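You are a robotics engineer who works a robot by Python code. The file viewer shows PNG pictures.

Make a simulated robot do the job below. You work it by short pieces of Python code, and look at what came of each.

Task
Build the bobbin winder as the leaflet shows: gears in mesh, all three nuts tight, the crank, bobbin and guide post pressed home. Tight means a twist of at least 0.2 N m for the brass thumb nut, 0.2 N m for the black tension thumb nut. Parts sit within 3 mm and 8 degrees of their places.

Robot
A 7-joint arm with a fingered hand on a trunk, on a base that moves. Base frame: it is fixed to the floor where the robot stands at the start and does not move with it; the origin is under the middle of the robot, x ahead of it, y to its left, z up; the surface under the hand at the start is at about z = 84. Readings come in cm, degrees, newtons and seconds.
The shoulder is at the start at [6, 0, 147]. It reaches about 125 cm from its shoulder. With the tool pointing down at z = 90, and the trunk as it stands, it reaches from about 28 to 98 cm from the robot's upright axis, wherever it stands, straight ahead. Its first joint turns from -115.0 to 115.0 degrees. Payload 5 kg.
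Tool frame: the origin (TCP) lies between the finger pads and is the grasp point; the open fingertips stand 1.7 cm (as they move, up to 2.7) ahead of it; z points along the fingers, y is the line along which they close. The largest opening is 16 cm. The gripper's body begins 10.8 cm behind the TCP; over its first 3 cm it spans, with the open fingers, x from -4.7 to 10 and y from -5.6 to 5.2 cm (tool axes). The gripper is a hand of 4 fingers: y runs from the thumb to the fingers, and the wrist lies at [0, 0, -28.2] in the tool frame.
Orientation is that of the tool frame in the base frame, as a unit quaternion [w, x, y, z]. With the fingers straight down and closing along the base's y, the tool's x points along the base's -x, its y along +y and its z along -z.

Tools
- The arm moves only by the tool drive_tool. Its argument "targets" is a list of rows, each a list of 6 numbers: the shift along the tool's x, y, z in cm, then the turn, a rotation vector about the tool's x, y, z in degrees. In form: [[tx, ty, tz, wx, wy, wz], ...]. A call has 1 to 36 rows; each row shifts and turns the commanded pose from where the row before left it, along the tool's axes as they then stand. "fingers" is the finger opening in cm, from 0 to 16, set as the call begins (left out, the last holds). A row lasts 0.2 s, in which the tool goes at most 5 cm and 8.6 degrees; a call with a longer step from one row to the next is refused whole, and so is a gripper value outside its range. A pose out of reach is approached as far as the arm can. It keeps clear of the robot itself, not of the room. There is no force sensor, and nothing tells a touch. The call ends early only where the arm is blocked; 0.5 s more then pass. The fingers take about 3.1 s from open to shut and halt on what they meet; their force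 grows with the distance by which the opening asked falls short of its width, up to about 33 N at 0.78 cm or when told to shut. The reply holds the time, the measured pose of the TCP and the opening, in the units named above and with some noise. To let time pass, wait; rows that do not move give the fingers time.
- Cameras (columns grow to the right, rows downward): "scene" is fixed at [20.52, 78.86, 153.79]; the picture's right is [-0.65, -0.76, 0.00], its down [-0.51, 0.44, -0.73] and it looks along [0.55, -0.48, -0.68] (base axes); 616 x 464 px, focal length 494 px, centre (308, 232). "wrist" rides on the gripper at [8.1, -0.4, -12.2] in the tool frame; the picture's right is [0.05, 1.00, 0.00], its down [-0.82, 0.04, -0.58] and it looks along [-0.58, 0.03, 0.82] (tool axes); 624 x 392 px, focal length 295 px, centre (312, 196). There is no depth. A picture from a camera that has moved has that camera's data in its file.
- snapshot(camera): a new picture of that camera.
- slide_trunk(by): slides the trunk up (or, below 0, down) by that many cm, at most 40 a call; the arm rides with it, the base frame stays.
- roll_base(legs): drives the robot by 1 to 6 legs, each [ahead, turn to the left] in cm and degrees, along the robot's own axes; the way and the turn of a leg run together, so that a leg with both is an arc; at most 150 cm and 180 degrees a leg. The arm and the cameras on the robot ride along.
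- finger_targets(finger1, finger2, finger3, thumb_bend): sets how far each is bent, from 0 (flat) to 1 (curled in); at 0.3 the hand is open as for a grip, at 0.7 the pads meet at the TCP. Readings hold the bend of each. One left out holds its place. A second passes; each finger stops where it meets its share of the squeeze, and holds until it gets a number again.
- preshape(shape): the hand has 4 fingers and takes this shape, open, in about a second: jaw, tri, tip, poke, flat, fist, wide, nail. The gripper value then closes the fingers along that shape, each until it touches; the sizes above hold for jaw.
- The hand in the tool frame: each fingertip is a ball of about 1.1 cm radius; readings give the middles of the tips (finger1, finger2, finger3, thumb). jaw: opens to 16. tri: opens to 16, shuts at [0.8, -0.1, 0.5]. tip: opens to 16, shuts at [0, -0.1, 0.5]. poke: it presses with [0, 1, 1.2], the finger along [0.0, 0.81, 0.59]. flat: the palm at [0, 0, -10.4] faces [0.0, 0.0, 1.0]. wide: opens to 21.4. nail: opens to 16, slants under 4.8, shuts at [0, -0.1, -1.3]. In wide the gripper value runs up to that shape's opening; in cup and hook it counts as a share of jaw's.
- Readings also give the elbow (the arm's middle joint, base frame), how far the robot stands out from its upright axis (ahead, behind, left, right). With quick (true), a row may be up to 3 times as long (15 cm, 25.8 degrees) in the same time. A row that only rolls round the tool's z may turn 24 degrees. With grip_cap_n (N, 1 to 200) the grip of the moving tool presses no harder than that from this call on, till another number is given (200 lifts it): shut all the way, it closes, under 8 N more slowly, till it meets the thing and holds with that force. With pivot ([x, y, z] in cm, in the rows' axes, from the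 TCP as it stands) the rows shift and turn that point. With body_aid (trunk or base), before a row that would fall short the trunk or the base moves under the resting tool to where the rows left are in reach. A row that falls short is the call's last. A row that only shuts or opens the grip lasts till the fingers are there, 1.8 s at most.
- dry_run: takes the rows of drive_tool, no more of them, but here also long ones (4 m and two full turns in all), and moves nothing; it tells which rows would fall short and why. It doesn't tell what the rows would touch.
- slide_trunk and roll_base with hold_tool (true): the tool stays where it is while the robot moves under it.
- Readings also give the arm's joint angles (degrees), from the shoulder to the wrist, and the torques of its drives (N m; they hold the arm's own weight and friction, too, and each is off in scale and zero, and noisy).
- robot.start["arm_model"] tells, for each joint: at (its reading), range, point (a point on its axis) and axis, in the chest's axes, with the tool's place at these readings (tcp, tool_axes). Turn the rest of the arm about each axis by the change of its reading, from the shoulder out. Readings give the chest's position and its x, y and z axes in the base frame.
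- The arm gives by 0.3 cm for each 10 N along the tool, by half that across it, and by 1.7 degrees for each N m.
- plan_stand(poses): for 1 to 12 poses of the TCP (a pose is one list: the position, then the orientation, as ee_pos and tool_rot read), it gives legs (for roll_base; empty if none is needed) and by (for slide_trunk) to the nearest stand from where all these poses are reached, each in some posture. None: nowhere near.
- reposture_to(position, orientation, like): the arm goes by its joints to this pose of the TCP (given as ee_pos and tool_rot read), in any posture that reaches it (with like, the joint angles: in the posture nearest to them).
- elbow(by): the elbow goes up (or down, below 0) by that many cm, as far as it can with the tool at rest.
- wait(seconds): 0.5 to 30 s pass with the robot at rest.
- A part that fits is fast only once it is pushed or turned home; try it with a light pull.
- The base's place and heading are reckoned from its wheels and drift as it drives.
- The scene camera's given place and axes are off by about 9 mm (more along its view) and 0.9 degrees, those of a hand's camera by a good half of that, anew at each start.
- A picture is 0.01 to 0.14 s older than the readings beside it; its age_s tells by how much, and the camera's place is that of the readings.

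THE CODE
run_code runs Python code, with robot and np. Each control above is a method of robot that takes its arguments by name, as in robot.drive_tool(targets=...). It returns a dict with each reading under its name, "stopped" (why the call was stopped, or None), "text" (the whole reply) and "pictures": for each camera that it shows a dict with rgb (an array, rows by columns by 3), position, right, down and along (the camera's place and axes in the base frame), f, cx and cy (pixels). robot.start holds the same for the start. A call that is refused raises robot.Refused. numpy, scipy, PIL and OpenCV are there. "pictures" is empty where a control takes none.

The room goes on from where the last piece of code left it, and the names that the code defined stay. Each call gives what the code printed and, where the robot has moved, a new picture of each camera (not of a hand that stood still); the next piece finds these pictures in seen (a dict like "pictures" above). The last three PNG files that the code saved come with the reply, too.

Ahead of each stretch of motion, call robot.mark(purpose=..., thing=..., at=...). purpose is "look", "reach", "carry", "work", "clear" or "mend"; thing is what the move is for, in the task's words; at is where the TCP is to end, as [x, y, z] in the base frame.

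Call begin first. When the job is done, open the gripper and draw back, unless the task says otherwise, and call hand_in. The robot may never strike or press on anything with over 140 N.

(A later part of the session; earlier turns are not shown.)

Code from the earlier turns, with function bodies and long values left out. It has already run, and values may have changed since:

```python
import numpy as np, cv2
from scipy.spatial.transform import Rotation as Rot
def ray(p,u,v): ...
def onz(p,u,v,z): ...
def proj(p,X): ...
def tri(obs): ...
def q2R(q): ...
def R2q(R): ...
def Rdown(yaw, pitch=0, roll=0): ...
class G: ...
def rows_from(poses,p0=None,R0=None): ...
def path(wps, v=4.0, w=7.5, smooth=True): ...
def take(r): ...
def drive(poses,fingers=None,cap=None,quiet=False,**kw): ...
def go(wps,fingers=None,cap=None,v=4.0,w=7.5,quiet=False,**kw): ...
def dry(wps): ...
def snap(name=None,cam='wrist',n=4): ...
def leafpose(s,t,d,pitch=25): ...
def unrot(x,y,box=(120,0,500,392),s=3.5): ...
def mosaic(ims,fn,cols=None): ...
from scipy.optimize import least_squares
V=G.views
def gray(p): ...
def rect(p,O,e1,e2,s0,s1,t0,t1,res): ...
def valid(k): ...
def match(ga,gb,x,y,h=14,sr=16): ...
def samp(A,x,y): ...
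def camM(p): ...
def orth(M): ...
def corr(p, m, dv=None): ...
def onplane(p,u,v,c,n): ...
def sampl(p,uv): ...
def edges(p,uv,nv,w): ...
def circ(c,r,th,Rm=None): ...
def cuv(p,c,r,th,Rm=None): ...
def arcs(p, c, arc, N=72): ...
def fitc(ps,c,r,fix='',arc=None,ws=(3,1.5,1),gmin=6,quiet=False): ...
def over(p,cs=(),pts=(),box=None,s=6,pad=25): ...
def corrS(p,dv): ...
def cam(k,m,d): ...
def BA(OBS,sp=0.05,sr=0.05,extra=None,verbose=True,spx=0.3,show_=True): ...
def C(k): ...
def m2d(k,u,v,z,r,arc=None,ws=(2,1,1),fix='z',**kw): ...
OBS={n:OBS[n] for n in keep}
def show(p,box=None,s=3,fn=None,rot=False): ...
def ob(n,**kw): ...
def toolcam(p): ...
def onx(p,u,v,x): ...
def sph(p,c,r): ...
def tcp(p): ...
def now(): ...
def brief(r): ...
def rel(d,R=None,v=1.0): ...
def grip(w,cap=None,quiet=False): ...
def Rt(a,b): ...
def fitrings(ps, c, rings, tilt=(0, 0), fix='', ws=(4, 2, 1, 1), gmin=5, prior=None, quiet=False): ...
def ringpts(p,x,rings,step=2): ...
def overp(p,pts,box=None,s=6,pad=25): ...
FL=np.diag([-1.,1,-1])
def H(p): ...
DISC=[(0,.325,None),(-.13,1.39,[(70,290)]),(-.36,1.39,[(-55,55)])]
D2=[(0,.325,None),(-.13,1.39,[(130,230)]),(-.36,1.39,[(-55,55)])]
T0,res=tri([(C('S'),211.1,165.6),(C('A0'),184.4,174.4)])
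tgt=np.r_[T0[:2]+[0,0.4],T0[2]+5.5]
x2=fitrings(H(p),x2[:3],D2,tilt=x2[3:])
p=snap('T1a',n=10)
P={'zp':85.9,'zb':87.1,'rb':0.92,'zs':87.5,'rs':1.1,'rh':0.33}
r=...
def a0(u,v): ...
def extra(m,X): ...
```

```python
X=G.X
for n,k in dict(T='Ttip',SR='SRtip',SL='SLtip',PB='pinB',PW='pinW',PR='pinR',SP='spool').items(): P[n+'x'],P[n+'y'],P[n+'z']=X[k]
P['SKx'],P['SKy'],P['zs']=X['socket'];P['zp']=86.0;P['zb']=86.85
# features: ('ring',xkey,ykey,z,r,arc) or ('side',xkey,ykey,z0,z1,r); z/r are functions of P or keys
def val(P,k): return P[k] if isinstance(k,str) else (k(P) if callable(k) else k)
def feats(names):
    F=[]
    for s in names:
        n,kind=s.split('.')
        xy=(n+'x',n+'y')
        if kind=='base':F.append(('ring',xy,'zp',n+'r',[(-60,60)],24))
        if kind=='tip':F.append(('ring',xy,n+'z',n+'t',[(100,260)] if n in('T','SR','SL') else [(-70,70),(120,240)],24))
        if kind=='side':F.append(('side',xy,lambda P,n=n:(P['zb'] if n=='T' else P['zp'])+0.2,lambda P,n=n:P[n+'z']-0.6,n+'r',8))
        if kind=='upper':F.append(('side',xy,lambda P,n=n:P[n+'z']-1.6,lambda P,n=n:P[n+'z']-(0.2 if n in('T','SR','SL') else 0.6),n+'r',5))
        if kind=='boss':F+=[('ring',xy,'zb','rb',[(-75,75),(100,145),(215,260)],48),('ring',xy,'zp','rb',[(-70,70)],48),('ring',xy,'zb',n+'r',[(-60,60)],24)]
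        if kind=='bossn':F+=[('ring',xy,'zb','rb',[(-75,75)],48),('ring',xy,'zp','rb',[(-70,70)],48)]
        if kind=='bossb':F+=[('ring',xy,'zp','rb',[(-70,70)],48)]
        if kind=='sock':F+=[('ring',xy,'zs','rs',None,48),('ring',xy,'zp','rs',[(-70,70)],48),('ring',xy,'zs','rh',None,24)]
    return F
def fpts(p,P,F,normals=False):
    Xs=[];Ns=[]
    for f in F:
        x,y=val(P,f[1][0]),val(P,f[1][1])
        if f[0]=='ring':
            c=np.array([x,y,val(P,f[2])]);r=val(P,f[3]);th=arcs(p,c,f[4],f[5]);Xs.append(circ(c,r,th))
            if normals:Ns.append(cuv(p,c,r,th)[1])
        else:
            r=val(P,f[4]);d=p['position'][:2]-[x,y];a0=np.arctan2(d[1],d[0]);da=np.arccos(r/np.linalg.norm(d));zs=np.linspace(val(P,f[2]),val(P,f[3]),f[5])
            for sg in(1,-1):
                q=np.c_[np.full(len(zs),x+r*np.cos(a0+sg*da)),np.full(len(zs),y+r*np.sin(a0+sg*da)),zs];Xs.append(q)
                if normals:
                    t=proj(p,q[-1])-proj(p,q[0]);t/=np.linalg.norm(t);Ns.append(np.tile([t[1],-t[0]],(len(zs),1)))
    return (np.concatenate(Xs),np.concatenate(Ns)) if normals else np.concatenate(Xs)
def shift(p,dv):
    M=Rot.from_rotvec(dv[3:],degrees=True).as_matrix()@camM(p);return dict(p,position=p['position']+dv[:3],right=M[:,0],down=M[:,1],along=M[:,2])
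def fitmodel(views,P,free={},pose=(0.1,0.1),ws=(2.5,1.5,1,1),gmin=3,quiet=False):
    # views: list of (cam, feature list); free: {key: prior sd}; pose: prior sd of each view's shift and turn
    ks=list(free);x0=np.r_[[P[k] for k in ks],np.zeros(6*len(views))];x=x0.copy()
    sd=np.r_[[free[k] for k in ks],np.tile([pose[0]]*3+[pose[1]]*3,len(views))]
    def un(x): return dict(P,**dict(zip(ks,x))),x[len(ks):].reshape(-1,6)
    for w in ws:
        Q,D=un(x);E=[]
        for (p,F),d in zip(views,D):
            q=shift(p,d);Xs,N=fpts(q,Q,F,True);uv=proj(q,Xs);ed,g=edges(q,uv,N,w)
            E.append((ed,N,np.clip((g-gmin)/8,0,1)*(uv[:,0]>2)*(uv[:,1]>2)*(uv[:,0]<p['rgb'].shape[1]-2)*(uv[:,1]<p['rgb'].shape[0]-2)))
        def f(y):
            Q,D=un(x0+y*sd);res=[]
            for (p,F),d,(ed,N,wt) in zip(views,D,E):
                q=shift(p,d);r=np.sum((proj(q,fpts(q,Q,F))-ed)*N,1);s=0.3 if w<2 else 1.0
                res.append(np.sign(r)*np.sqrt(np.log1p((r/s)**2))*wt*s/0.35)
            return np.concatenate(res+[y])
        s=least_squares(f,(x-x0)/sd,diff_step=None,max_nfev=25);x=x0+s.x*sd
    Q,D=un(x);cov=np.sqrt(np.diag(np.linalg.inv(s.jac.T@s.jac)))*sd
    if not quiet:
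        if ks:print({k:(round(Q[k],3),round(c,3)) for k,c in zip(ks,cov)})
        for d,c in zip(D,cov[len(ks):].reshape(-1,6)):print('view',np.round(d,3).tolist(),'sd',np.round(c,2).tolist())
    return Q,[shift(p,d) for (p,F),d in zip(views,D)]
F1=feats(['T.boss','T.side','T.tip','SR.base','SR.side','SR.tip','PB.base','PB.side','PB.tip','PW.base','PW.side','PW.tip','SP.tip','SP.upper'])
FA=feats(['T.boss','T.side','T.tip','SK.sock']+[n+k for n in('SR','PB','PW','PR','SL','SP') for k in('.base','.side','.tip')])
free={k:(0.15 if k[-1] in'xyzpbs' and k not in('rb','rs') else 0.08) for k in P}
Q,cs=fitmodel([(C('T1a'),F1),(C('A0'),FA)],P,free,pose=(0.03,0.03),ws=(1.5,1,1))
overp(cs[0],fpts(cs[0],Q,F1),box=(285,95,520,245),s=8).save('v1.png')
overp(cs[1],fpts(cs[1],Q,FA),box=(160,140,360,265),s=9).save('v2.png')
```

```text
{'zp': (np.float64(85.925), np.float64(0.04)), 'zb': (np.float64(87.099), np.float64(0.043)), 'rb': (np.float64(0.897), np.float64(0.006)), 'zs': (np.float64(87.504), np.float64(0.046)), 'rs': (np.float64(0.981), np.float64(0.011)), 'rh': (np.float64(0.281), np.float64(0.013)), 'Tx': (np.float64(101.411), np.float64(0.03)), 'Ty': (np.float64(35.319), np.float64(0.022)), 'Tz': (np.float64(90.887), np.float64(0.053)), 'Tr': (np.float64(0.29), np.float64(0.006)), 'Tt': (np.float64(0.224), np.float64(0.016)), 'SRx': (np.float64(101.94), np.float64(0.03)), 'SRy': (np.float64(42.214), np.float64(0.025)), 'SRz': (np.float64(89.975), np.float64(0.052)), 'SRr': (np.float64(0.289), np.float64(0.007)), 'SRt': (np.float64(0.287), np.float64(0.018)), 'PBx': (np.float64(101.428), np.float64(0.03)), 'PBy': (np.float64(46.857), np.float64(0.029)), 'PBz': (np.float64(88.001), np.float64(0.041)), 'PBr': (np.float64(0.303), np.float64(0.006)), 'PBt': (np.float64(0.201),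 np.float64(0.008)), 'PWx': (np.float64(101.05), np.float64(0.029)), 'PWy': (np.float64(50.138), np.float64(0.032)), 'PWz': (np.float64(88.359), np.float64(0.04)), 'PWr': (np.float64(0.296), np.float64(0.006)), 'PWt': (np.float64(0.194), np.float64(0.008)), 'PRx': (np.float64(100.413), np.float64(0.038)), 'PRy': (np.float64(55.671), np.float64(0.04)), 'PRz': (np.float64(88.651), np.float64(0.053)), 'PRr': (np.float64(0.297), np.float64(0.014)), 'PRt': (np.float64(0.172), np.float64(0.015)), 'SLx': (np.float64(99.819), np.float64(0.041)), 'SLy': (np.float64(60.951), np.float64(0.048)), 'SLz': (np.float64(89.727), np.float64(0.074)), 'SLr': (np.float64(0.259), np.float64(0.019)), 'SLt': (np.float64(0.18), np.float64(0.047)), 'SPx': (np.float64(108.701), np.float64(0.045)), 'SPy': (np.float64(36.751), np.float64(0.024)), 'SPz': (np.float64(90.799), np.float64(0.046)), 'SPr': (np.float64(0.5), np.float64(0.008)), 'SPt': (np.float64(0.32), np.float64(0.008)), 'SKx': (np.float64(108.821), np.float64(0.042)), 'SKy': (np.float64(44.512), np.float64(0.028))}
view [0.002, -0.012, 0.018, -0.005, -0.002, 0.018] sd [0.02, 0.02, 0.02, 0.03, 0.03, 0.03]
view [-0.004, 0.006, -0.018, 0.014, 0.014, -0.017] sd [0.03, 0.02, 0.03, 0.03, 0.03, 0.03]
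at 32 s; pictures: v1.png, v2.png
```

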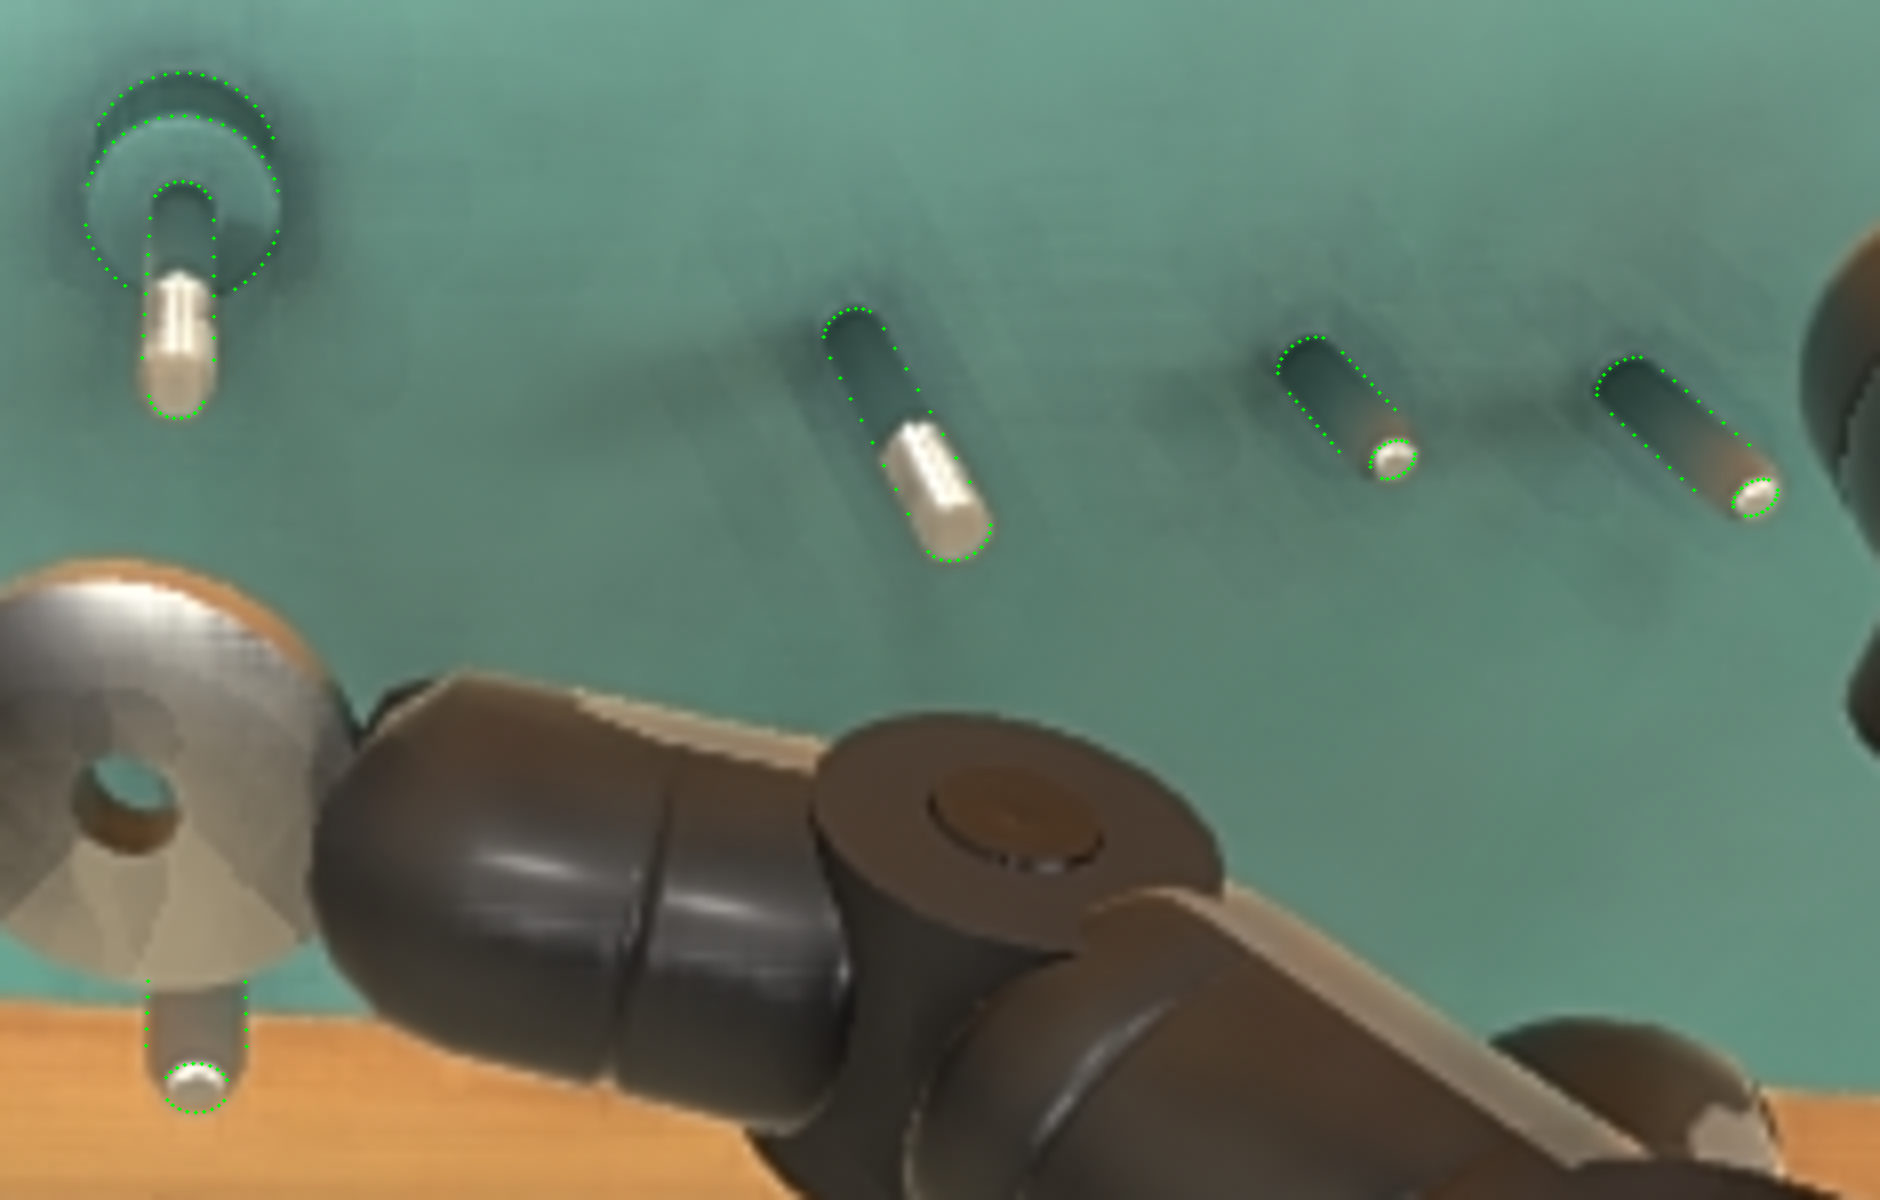

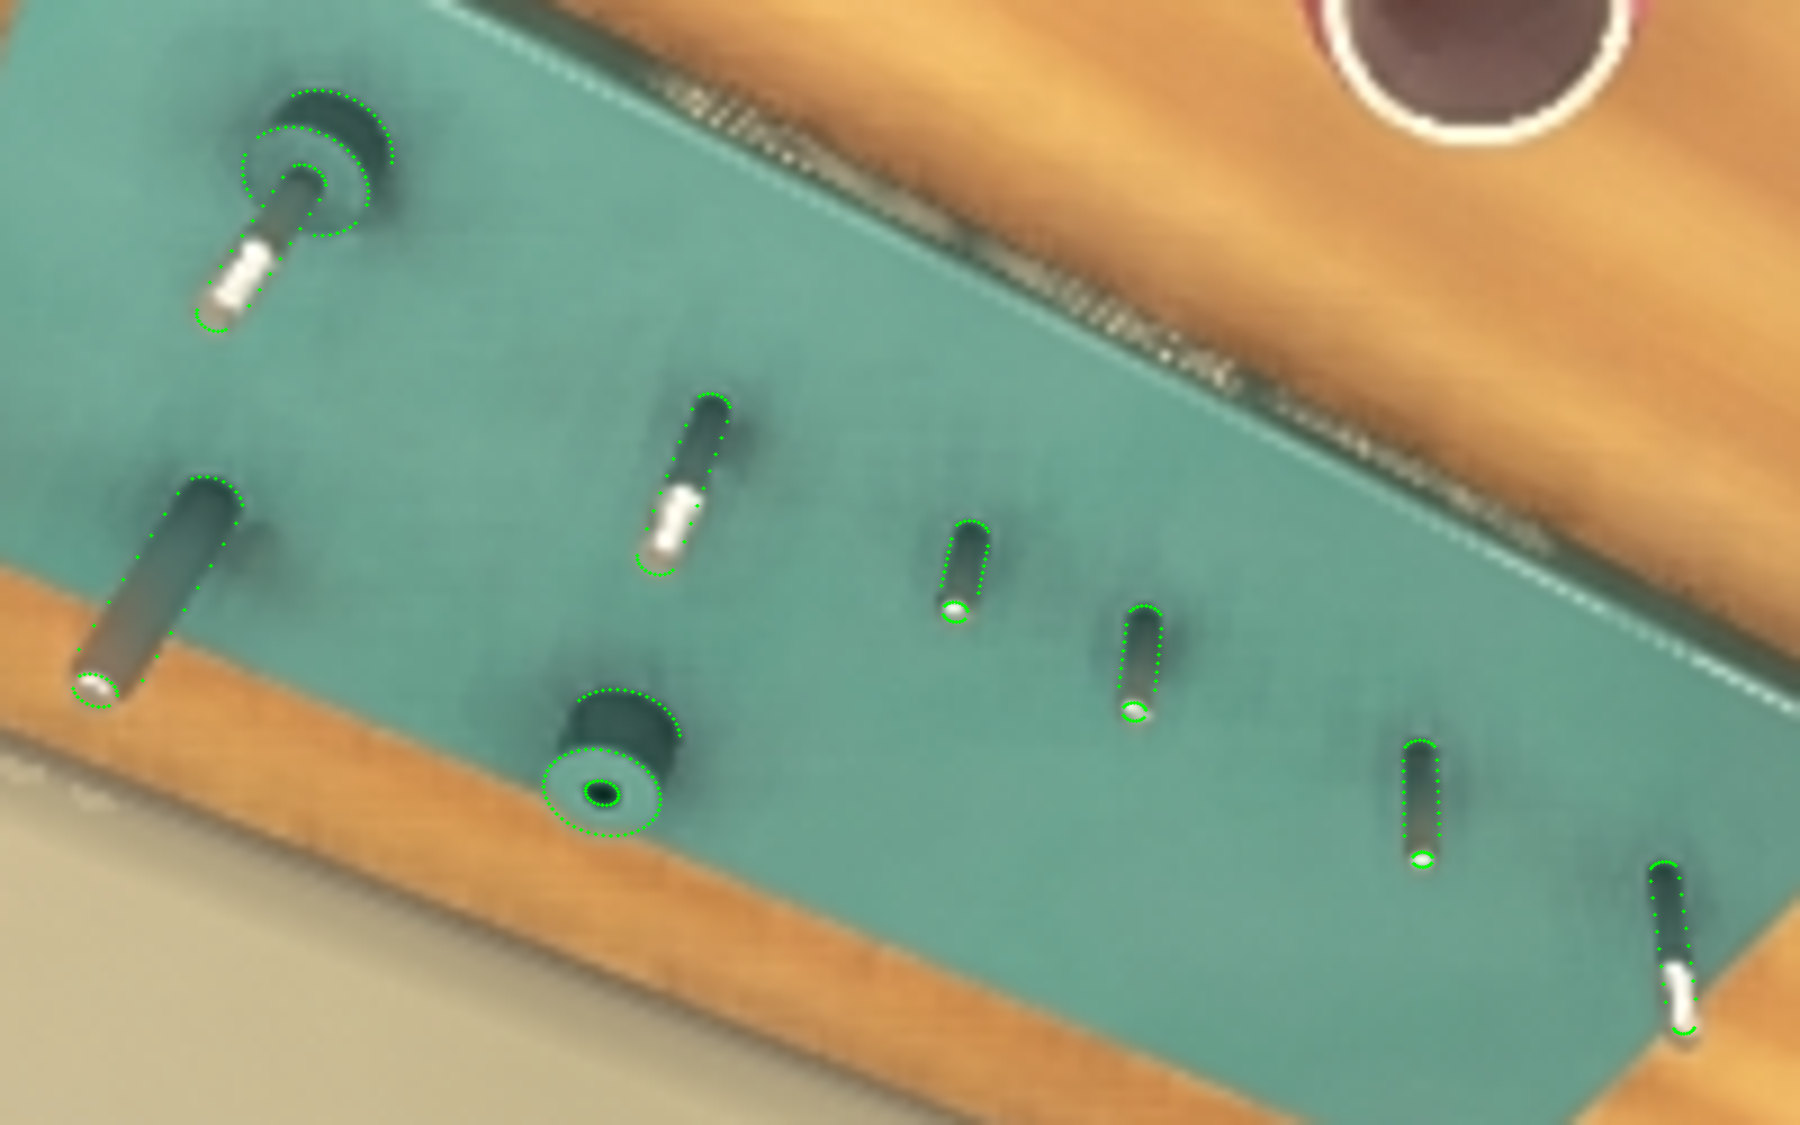

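```python
P.update(Q)
for n in('T','SR','PB','PW','PR','SL'):P[n+'r']=0.295
for n in('T','SR','SL'):P[n+'t']=0.285
P['Tz']=90.72
free={k:0.1 for k in P if k[-1] in'xyz' or k in('zp','zb','zs')}
Q,cs=fitmodel([(C('T1a'),F1),(C('A0'),FA)],P,free,pose=(0.03,0.03),ws=(1,1),quiet=True);P.update(Q);print({k:round(float(P[k]),2) for k in free})
def h2w(cw,xh):
    ch=H(V['T1a']);return cw['position']+camM(cw)@(camM(ch).T@(np.array(xh)-ch['position']))
def h2wR(cw): return camM(cw)@camM(H(V['T1a'])).T
def pin(n): return np.array([P[n+'x'],P[n+'y'],P[n+'z']])
ph=H('T1a')
for t in(0.3,0.36,0.42):
    x=fitrings(ph,x2[:3],D2+[(-t,.325,[(140,220)])],tilt=x2[3:],ws=(1.5,1,1))
DH=[(0,.325,None),(-.13,1.39,[(135,230)]),(-.36,1.39,[(-55,55)]),(-.36,.325,[(140,220)])]
x2=fitrings(ph,x2[:3],DH,tilt=x2[3:],ws=(1.5,1,1))
hb=x2[:3]-0.36*Rt(*x2[3:])[:,2]
def place(cw,xh,target,Rnew=None):
    # commanded pose that brings the hand point xh (now seen by the located camera cw) to target
    pw=h2w(cw,xh);Rn=G.R if Rnew is None else Rnew;dR=Rn@G.R.T;tw=h2w(cw,[0,0,0])
    return G.p+(np.array(target)+dR@(tw-pw))-tw,Rn
def sight(xh,R):
    d=R@FL@(np.array(xh)-H(V['T1a'])['position']);return d/-d[2]
Rn=Rdown(7,0,-8);print('axis',Rn@FL@Rt(*x2[3:])[:,2],'sight',sight(hb,Rn))
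pn,Rn=place(cs[0],hb,pin('T')-0.75*sight(hb,Rn),Rn);print(pn,G.p)
r=go([(pn,Rn)],v=1.5,w=3)
p=snap('T1b',n=8)
F2=feats(['T.bossn','SR.base','SR.side','PB.base','PB.side','SP.tip','SP.upper'])
_,(cw,)=fitmodel([(C(p),F2)],P,ws=(4,2,1,1))
x3=fitrings(H(p),x2[:3],DH[:3],tilt=x2[3:],ws=(1.5,1,1))
overp(cw,list(fpts(cw,P,F2))+[pin('T')],box=(260,120,520,300),s=7).save('v1.png')
```

```text
{'zp': 85.93, 'zb': 87.11, 'zs': 87.51, 'Tx': 101.41, 'Ty': 35.32, 'Tz': 90.75, 'SRx': 101.94, 'SRy': 42.22, 'SRz': 89.98, 'PBx': 101.42, 'PBy': 46.85, 'PBz': 88.01, 'PWx': 101.05, 'PWy': 50.14, 'PWz': 88.36, 'PRx': 100.41, 'PRy': 55.67, 'PRz': 88.65, 'SLx': 99.85, 'SLy': 60.97, 'SLz': 89.59, 'SPx': 108.7, 'SPy': 36.75, 'SPz': 90.8, 'SKx': 108.82, 'SKy': 44.51}
c [-0.047, -0.361, 0.881] tilt [13.7, -1.8] med 0.13 n 89
c [-0.051, -0.361, 0.886] tilt [13.6, -1.7] med 0.14 n 89
c [-0.059, -0.361, 0.898] tilt [13.7, -1.5] med 0.13 n 89
c [-0.052, -0.361, 0.888] tilt [13.6, -1.7] med 0.13 n 88
axis [-0.02 -0.1   0.99] sight [ 0.71 -0.05 -1.  ]
[101.12  35.81  91.1 ] [101.41  35.66  96.16]
t 33.8 tcp [101.    35.69  91.01] dev [-0.12 -0.12 -0.09] rot [-0.12 -0.02  0.04] ee-dev [-0.2  -0.03 -0.07] grip 1.68 
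view [0.016, -0.044, -0.052, 0.076, 0.095, -0.01] sd [0.02, 0.03, 0.02, 0.07, 0.09, 0.05]
c [-0.023, -0.36, 0.852] tilt [13.2, -2.0] med 0.12 n 79
at 34 s; pictures: scene, wrist, v1.png
```

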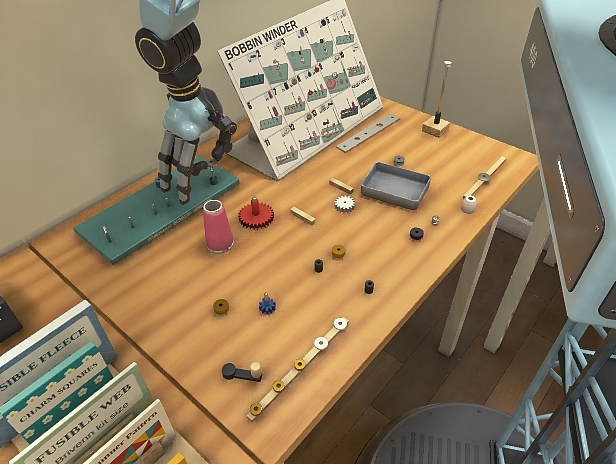

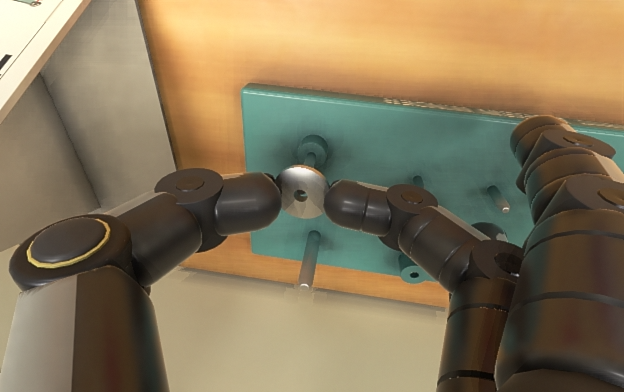

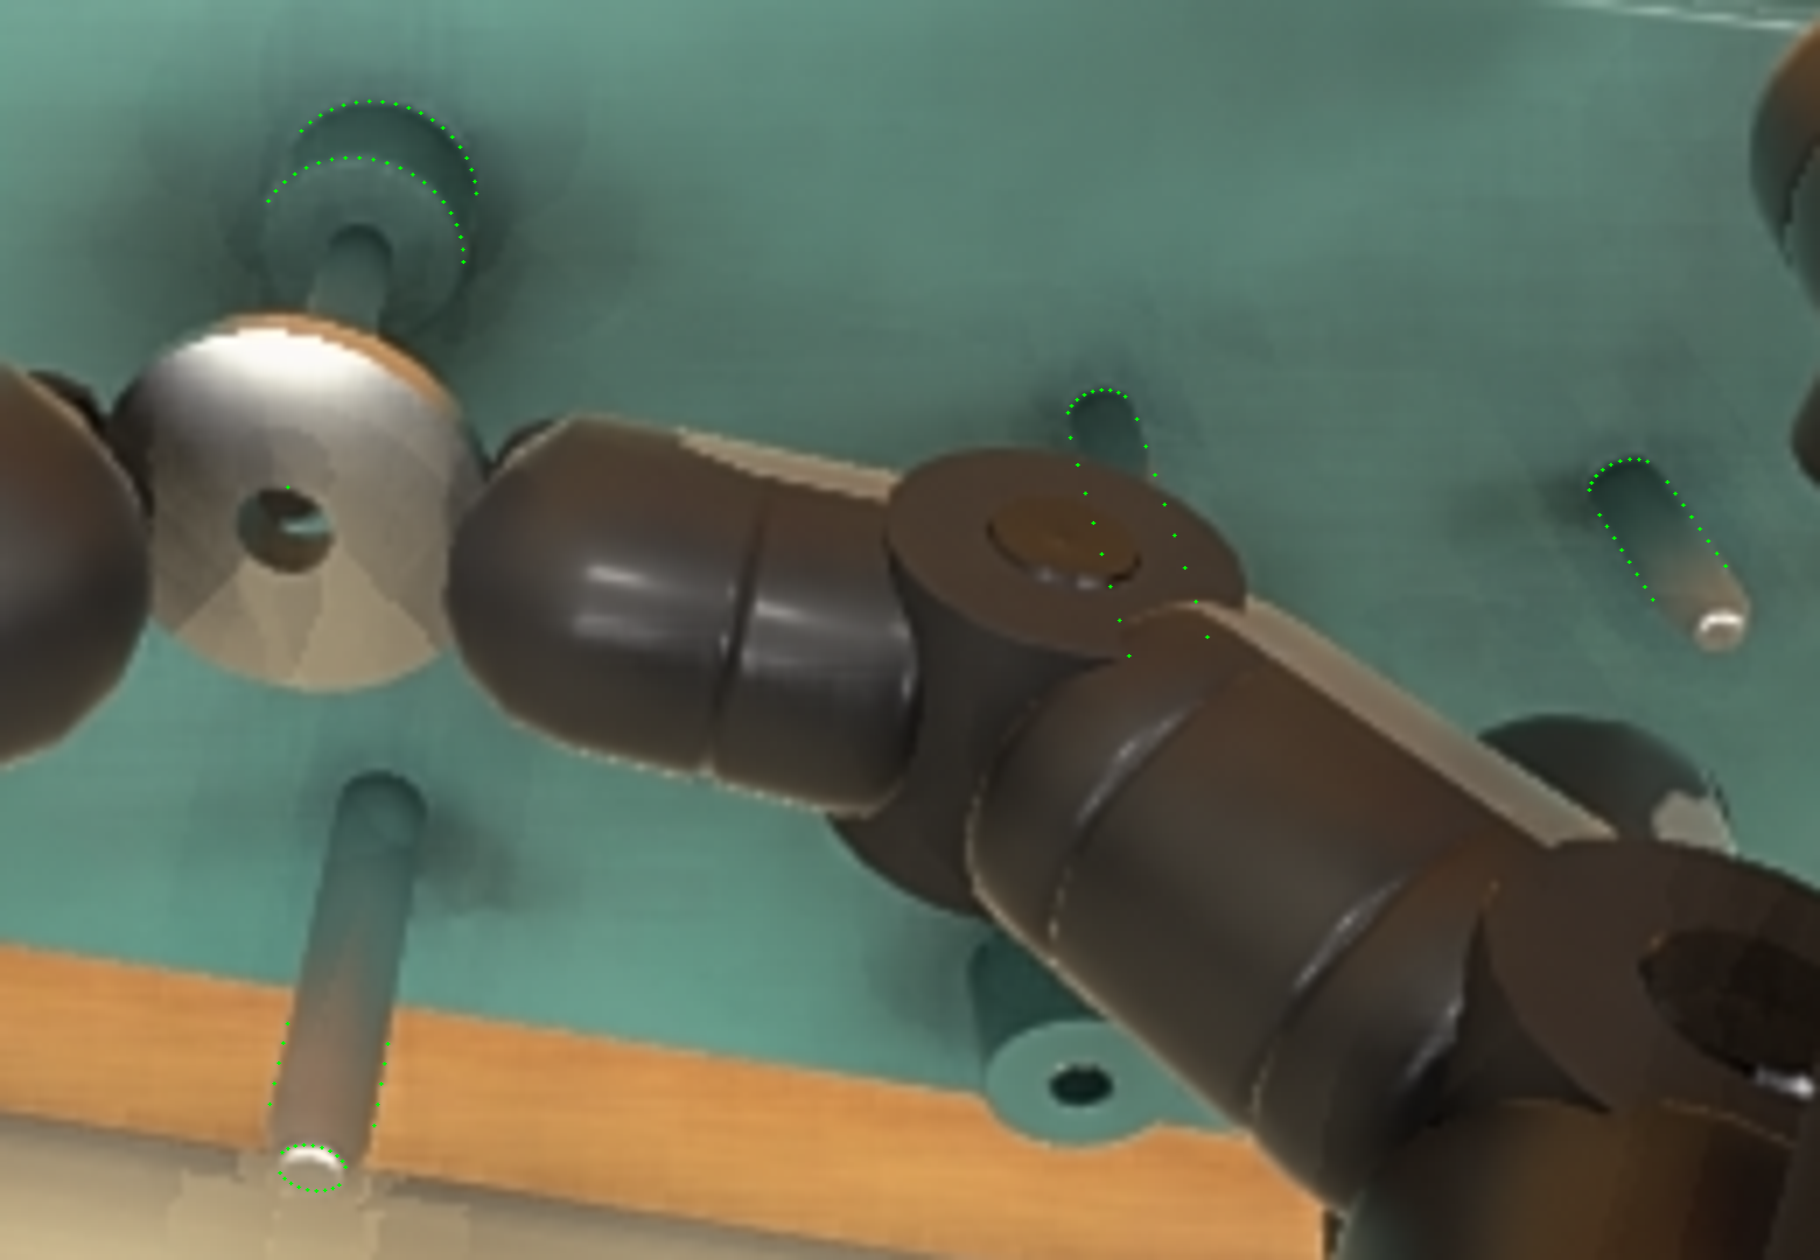

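```python
F2=feats(['T.bossn','SR.base','PB.base','PB.side','PB.tip','SP.tip','SP.side','SP.base'])+[('ring',('Tx','Ty'),'zb','Tr',[(-60,60)],24),('ring',('SKx','SKy'),'zs','rh',None,24)]
free={k:0.05 for k in P if k[-1] in'xyz' or k in('zp','zb','zs')}
Q,cs=fitmodel([(C('T1a'),F1),(C('A0'),FA),(cw,F2)],P,free,pose=(0.05,0.07),ws=(1,1),quiet=True);P.update(Q);cw=cs[2];print({k:round(float(P[k]),2) for k in free})
x3=fitrings(H(p),x2[:3],DH[:3],tilt=x2[3:],ws=(1.5,1,1))
hb=x3[:3]-0.36*Rt(*x3[3:])[:,2];hw=h2w(cw,hb);s=sight(hb,G.R);print('hole',hw,'at meeting',hw+s*(hw[2]-P['Tz'])-pin('T'))
th=np.radians(np.arange(0,360,15))
im1=overp(cw,list(circ(pin('T'),.295,th)),box=(285,180,320,210),s=24)
im2=overp(H(p),list(circ(hb,.325,th,Rt(*x3[3:])))+list(circ(x3[:3],.325,th,Rt(*x3[3:]))),box=(285,180,320,210),s=24)
mosaic([im1,im2],'v1.png')
```

```text
{'zp': 85.92, 'zb': 87.09, 'zs': 87.49, 'Tx': 101.41, 'Ty': 35.32, 'Tz': 90.75, 'SRx': 101.94, 'SRy': 42.22, 'SRz': 89.98, 'PBx': 101.42, 'PBy': 46.85, 'PBz': 88.06, 'PWx': 101.05, 'PWy': 50.15, 'PWz': 88.36, 'PRx': 100.42, 'PRy': 55.67, 'PRz': 88.65, 'SLx': 99.87, 'SLy': 60.98, 'SLz': 89.57, 'SPx': 108.68, 'SPy': 36.75, 'SPz': 90.82, 'SKx': 108.82, 'SKy': 44.51}
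c [-0.023, -0.36, 0.852] tilt [13.2, -2.0] med 0.12 n 79
hole [101.    35.44  91.48] at meeting [0.1  0.09 0.  ]
at 34 s; pictures: v1.png
```

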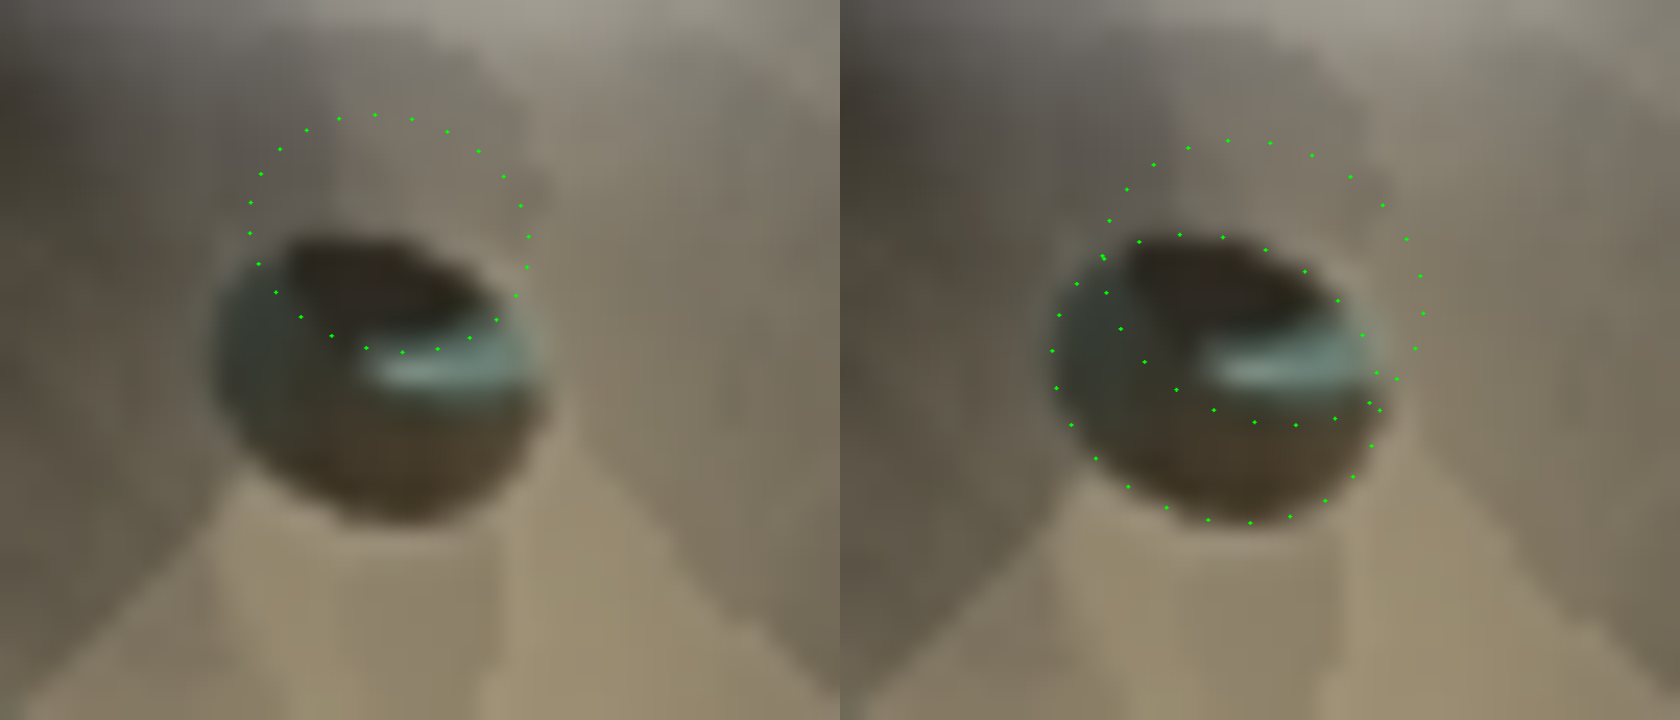

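```python
robot.mark(purpose="carry",thing="tension disc",at=[101.5,35.7,89])
def glide(cw,xh,target,over=0.1,mid=0.3,v=0.25):
    s=sight(xh,G.R);hw=h2w(cw,xh);t=np.array(target)
    return [(G.p+t-mid*s-hw,G.R,0.4),(G.p+t+over*s-hw,G.R,v)]
r=go(glide(cw,hb,pin('T'),over=0.1));print(r['fingertips'],r['joint torques'])
p=snap('T1c',n=6)
_,(cw,)=fitmodel([(C(p),F2)],P,ws=(4,2,1,1))
x4=fitrings(H(p),x3[:3],DH[:3],tilt=x3[3:],ws=(1.5,1,1))
hb4=x4[:3]-0.36*Rt(*x4[3:])[:,2];print('hole-pin',h2w(cw,hb4)-pin('T'))
mosaic([show(p,(260,130,350,230),8),overp(cw,list(circ(pin('T'),.295,th)),box=(285,180,320,210),s=22)],'v1.png')
```

```text
t 35.2 tcp [101.38  35.62  90.27] dev [-0.22 -0.06  0.01] rot [-0.01 -0.04 -0.12] ee-dev [-0.28  0.05 -0.03] grip 1.64 
[[2.94, 10.04, 0.2], [0.0, 1.79, -1.12], [-3.0, 10.01, 0.18], [0.02, -2.32, -1.26]] [-1.29, -49.74, -2.95, -9.82, -0.39, -0.76, 0.2]
view [0.035, -0.048, -0.17, -0.086, -0.0, 0.124] sd [0.02, 0.02, 0.02, 0.06, 0.06, 0.04]
c [0.08, -0.367, 0.695] tilt [14.3, -7.4] med 0.15 n 79
hole-pin [ 0.16  0.04 -0.26]
at 35 s; pictures: scene, wrist, v1.png
```

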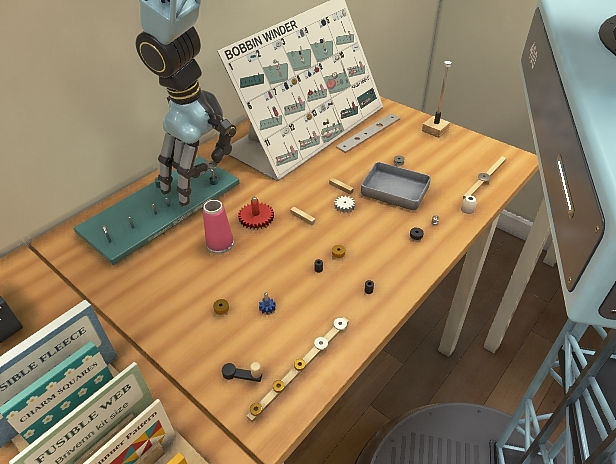

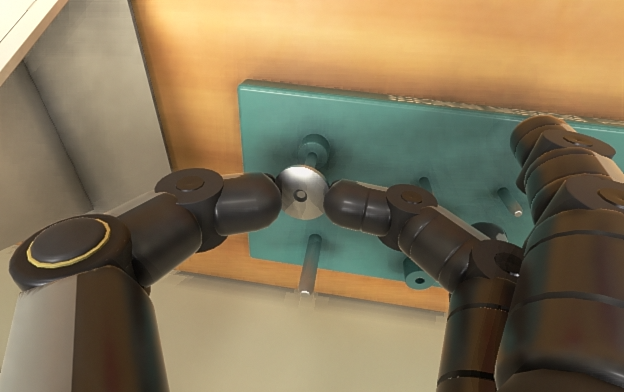

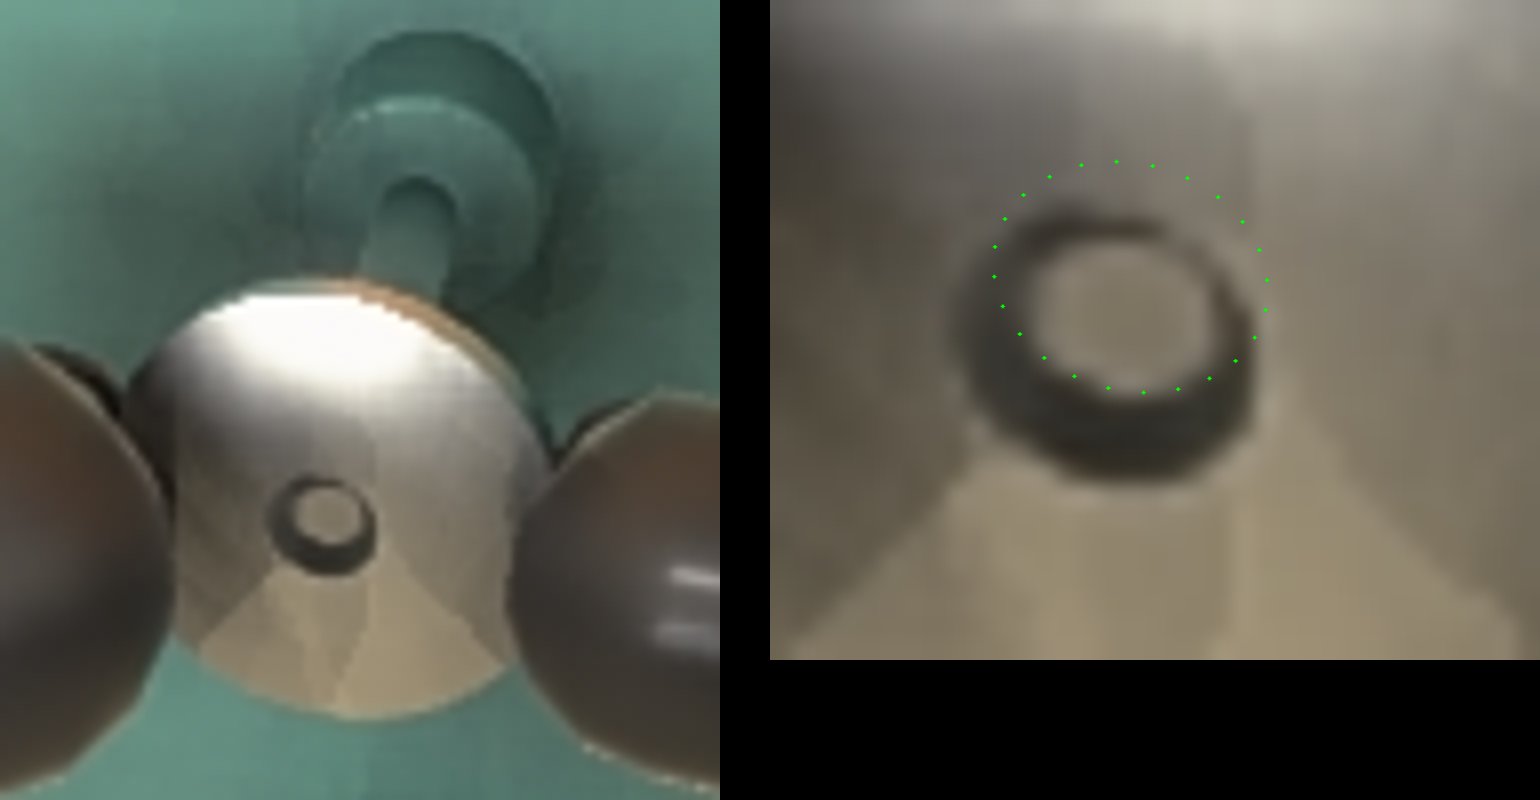

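```python
r=go([rel([-0.12,-0.02,-0.25],v=0.25),rel([-0.12,-0.02,-1.15],v=0.4)]);print(r['fingertips'],r['joint torques'])
p=snap('T1d',n=4)
_,(cw,)=fitmodel([(C(p),F2)],P,ws=(4,2,1,1))
x5=fitrings(H(p),x4[:3],DH[1:3],tilt=x4[3:],ws=(2,1,1))
show(p,(250,130,370,250),7,'v1.png');
```

```text
t 36.6 tcp [101.48  35.48  89.14] dev [ 0.   -0.18  0.02] rot [-0.05 -0.13  0.05] ee-dev [-0.01 -0.09 -0.09] grip 1.64 
[[2.94, 10.04, 0.2], [0.0, 1.79, -1.12], [-3.0, 10.01, 0.18], [0.07, -2.35, -1.37]] [0.16, -50.51, -3.81, -9.16, -0.26, -0.35, 0.08]
view [-0.054, 0.015, -0.21, 0.025, 0.02, -0.001] sd [0.02, 0.02, 0.02, 0.06, 0.06, 0.04]
c [0.082, -0.331, 0.722] tilt [12.9, -6.0] med 0.15 n 43
at 37 s; pictures: scene, wrist, v1.png
```

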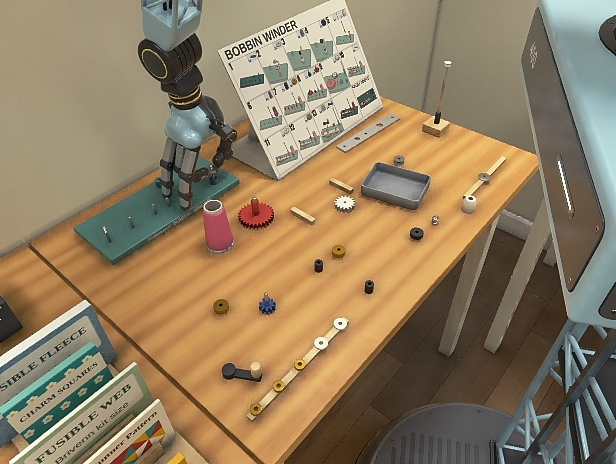

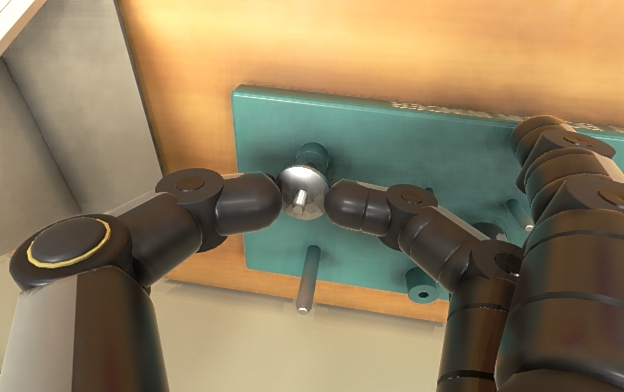

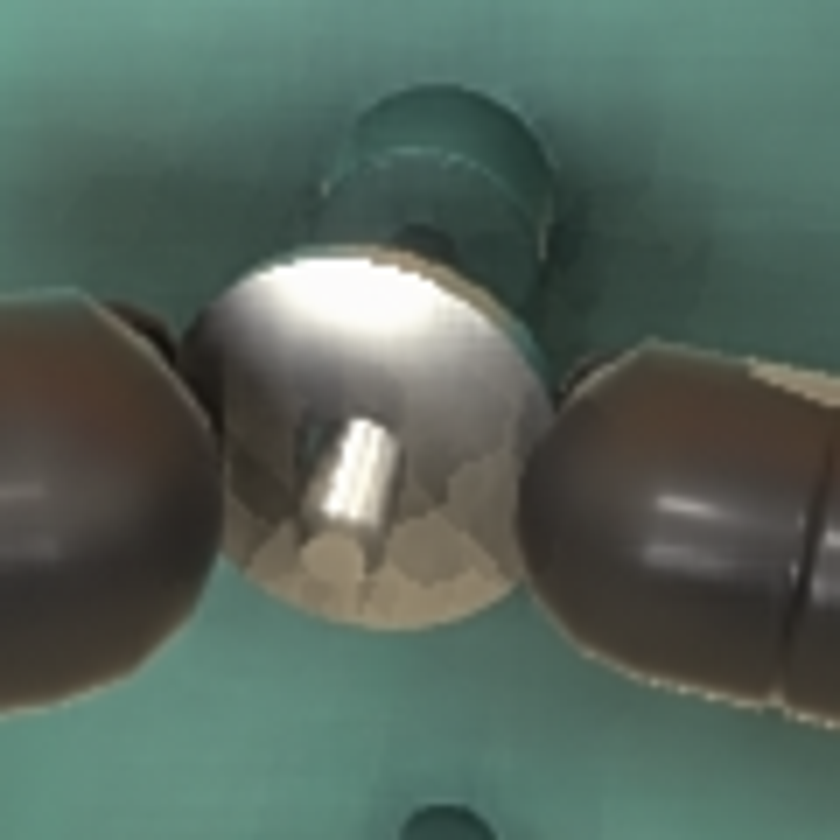

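```python
robot.mark(purpose="clear",thing="tension disc",at=[100,35,96])
r=grip(4.2,cap=5);print(r['fingertips'])
r=go([rel([0,0,2.5],v=1.5),rel([-1.5,0,7],Rdown(3),v=2.5)]);print(r['fingertips'])
p=snap('T1e')
show(p,(250,90,400,230),7,'v1.png');
```

```text
t 38.2 tcp [101.49  35.44  89.15] dev [ 0.01 -0.22  0.03] rot [-0.04 -0.16  0.04] ee-dev [ 0.   -0.13 -0.08] grip 4.1 
tips [0.07, 3.23, -1.2] [-0.02, -3.47, -1.44]
[[2.98, 12.29, -1.32], [0.07, 3.23, -1.2], [-2.99, 12.39, -1.5], [-0.02, -3.47, -1.44]]
t 39.8 tcp [100.07  35.44  96.  ] dev [ 0.09 -0.22 -0.11] rot [-0.03 -0.1   0.  ] ee-dev [0.08 0.14 0.03] grip 4.11 
[[2.99, 12.21, -1.23], [0.07, 3.23, -1.2], [-2.99, 12.39, -1.5], [-0.02, -3.47, -1.44]]
at 40 s; pictures: scene, wrist, v1.png
```

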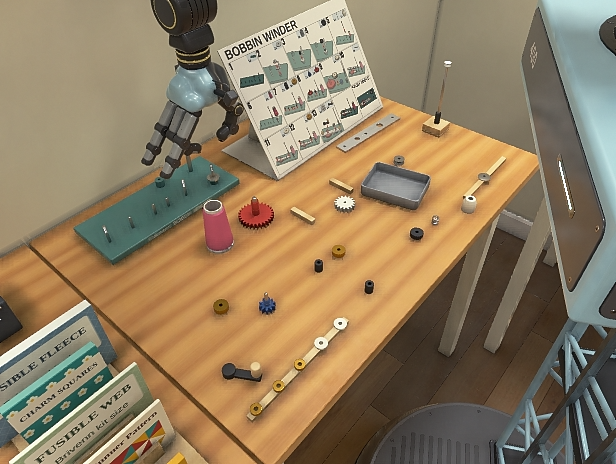

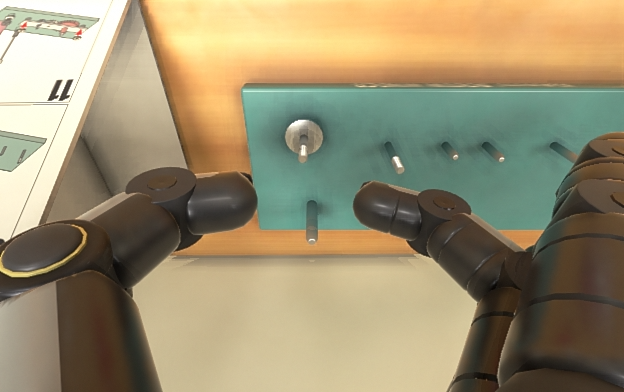

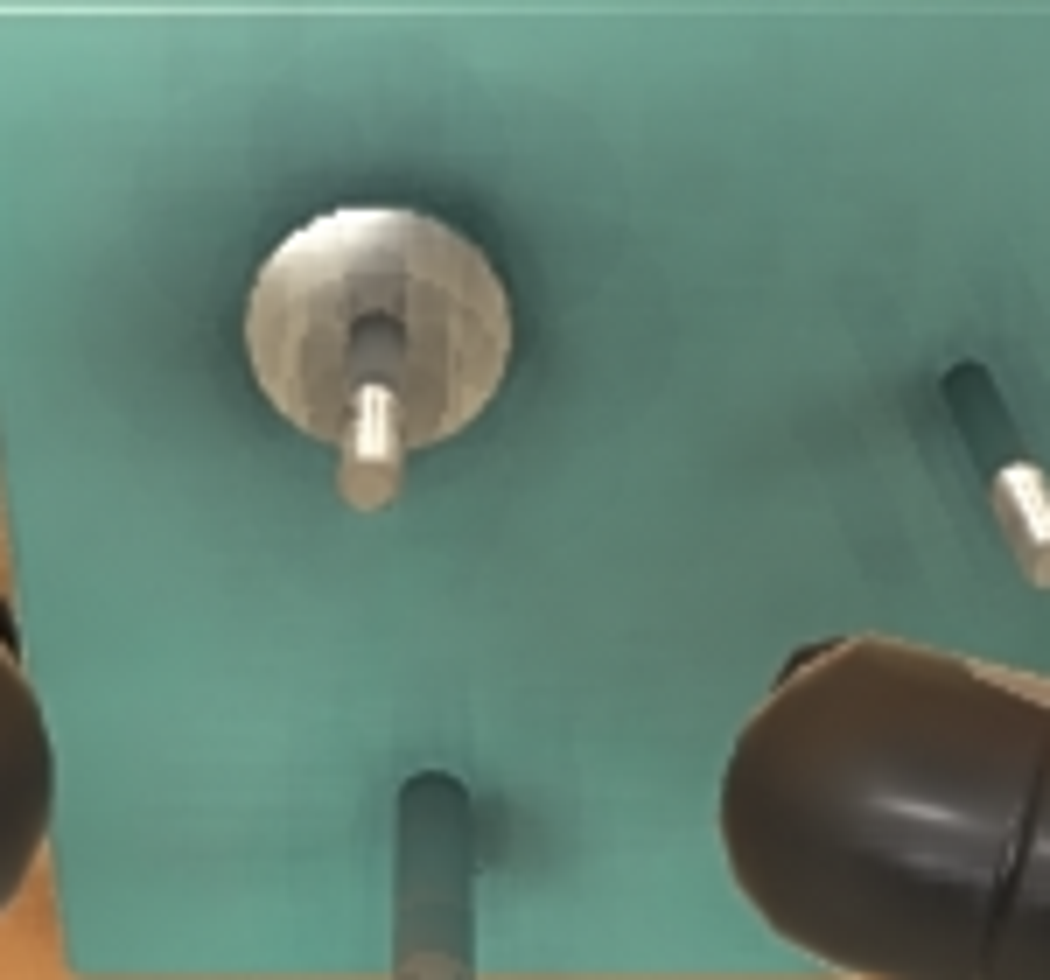

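```python
for n in('T','SR','SL'):P[n+'t']=0.21;P[n+'z']+=0.13
F3=feats(['T.upper','T.tip','SR.base','SR.side','SR.tip','PB.base','PB.side','PB.tip','PW.base','PW.side','PW.tip','PR.base','SP.tip','SP.side','SP.base'])
_,(cw,)=fitmodel([(C('T1e'),F3)],P,ws=(4,2,1,1))
G.pv=[(cs[0],F1),(cs[1],FA),(cs[2],F2),(cw,F3)]
free={k:0.05 for k in P if k[-1] in'xyz' or k in('zp','zb','zs')}
Q,cs=fitmodel(G.pv,P,free,pose=(0.05,0.07),ws=(1,1),quiet=True);P.update(Q);print({k:round(float(P[k]),2) for k in free})
G.pv=[(c,F) for c,(_,F) in zip(cs,G.pv)]
fitc(cs[3],[P['Tx'],P['Ty'],87.3],1.39,fix='xy');
d2=G.X['d2'];R=Rdown(-85)
robot.mark(purpose="reach",thing="tension disc",at=[62.3,-10.6,85])
r=go([([90,28,99],Rdown(-12)),([66,-5,96],Rdown(-78)),(np.r_[d2[:2]+[0.3,0.2],87.6],R,2.5)],fingers=4.0)
p=snap('D2a');print(r['fingertips'])
x=fitrings(H(p),onz(H(p),*proj(C(p),d2),d2[2]-G.ap[2]),DISC,fix='ab')
overp(H(p),ringpts(H(p),x,DISC),box=(220,110,400,250),s=5).save('v1.png')
```

```text
view [-0.018, 0.162, -0.032, -0.015, -0.018, 0.026] sd [0.03, 0.02, 0.02, 0.05, 0.07, 0.04]
{'zp': 85.91, 'zb': 87.09, 'zs': 87.48, 'Tx': 101.41, 'Ty': 35.32, 'Tz': 90.9, 'SRx': 101.94, 'SRy': 42.22, 'SRz': 90.1, 'PBx': 101.42, 'PBy': 46.85, 'PBz': 88.05, 'PWx': 101.04, 'PWy': 50.15, 'PWz': 88.38, 'PRx': 100.42, 'PRy': 55.66, 'PRz': 88.66, 'SLx': 99.88, 'SLy': 60.98, 'SLz': 89.66, 'SPx': 108.68, 'SPy': 36.76, 'SPz': 90.83, 'SKx': 108.82, 'SKy': 44.51}
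c [101.414, 35.317, 87.428] r 1.412 med 0.19 n 72
t 44.3 tcp [ 62.58 -10.6   87.79] dev [ 0.04 -0.23  0.19] rot [-0.16 -0.04 -0.25] ee-dev [-0.04 -0.31  0.25] grip 4.04 
[[2.99, 12.21, -1.23], [0.0, 3.05, -1.2], [-2.99, 12.39, -1.5], [-0.02, -3.33, -1.36]]
c [-0.222, -0.287, -2.251] tilt [0.0, 0.0] med 0.13 n 103
at 44 s; pictures: scene, wrist, v1.png
```

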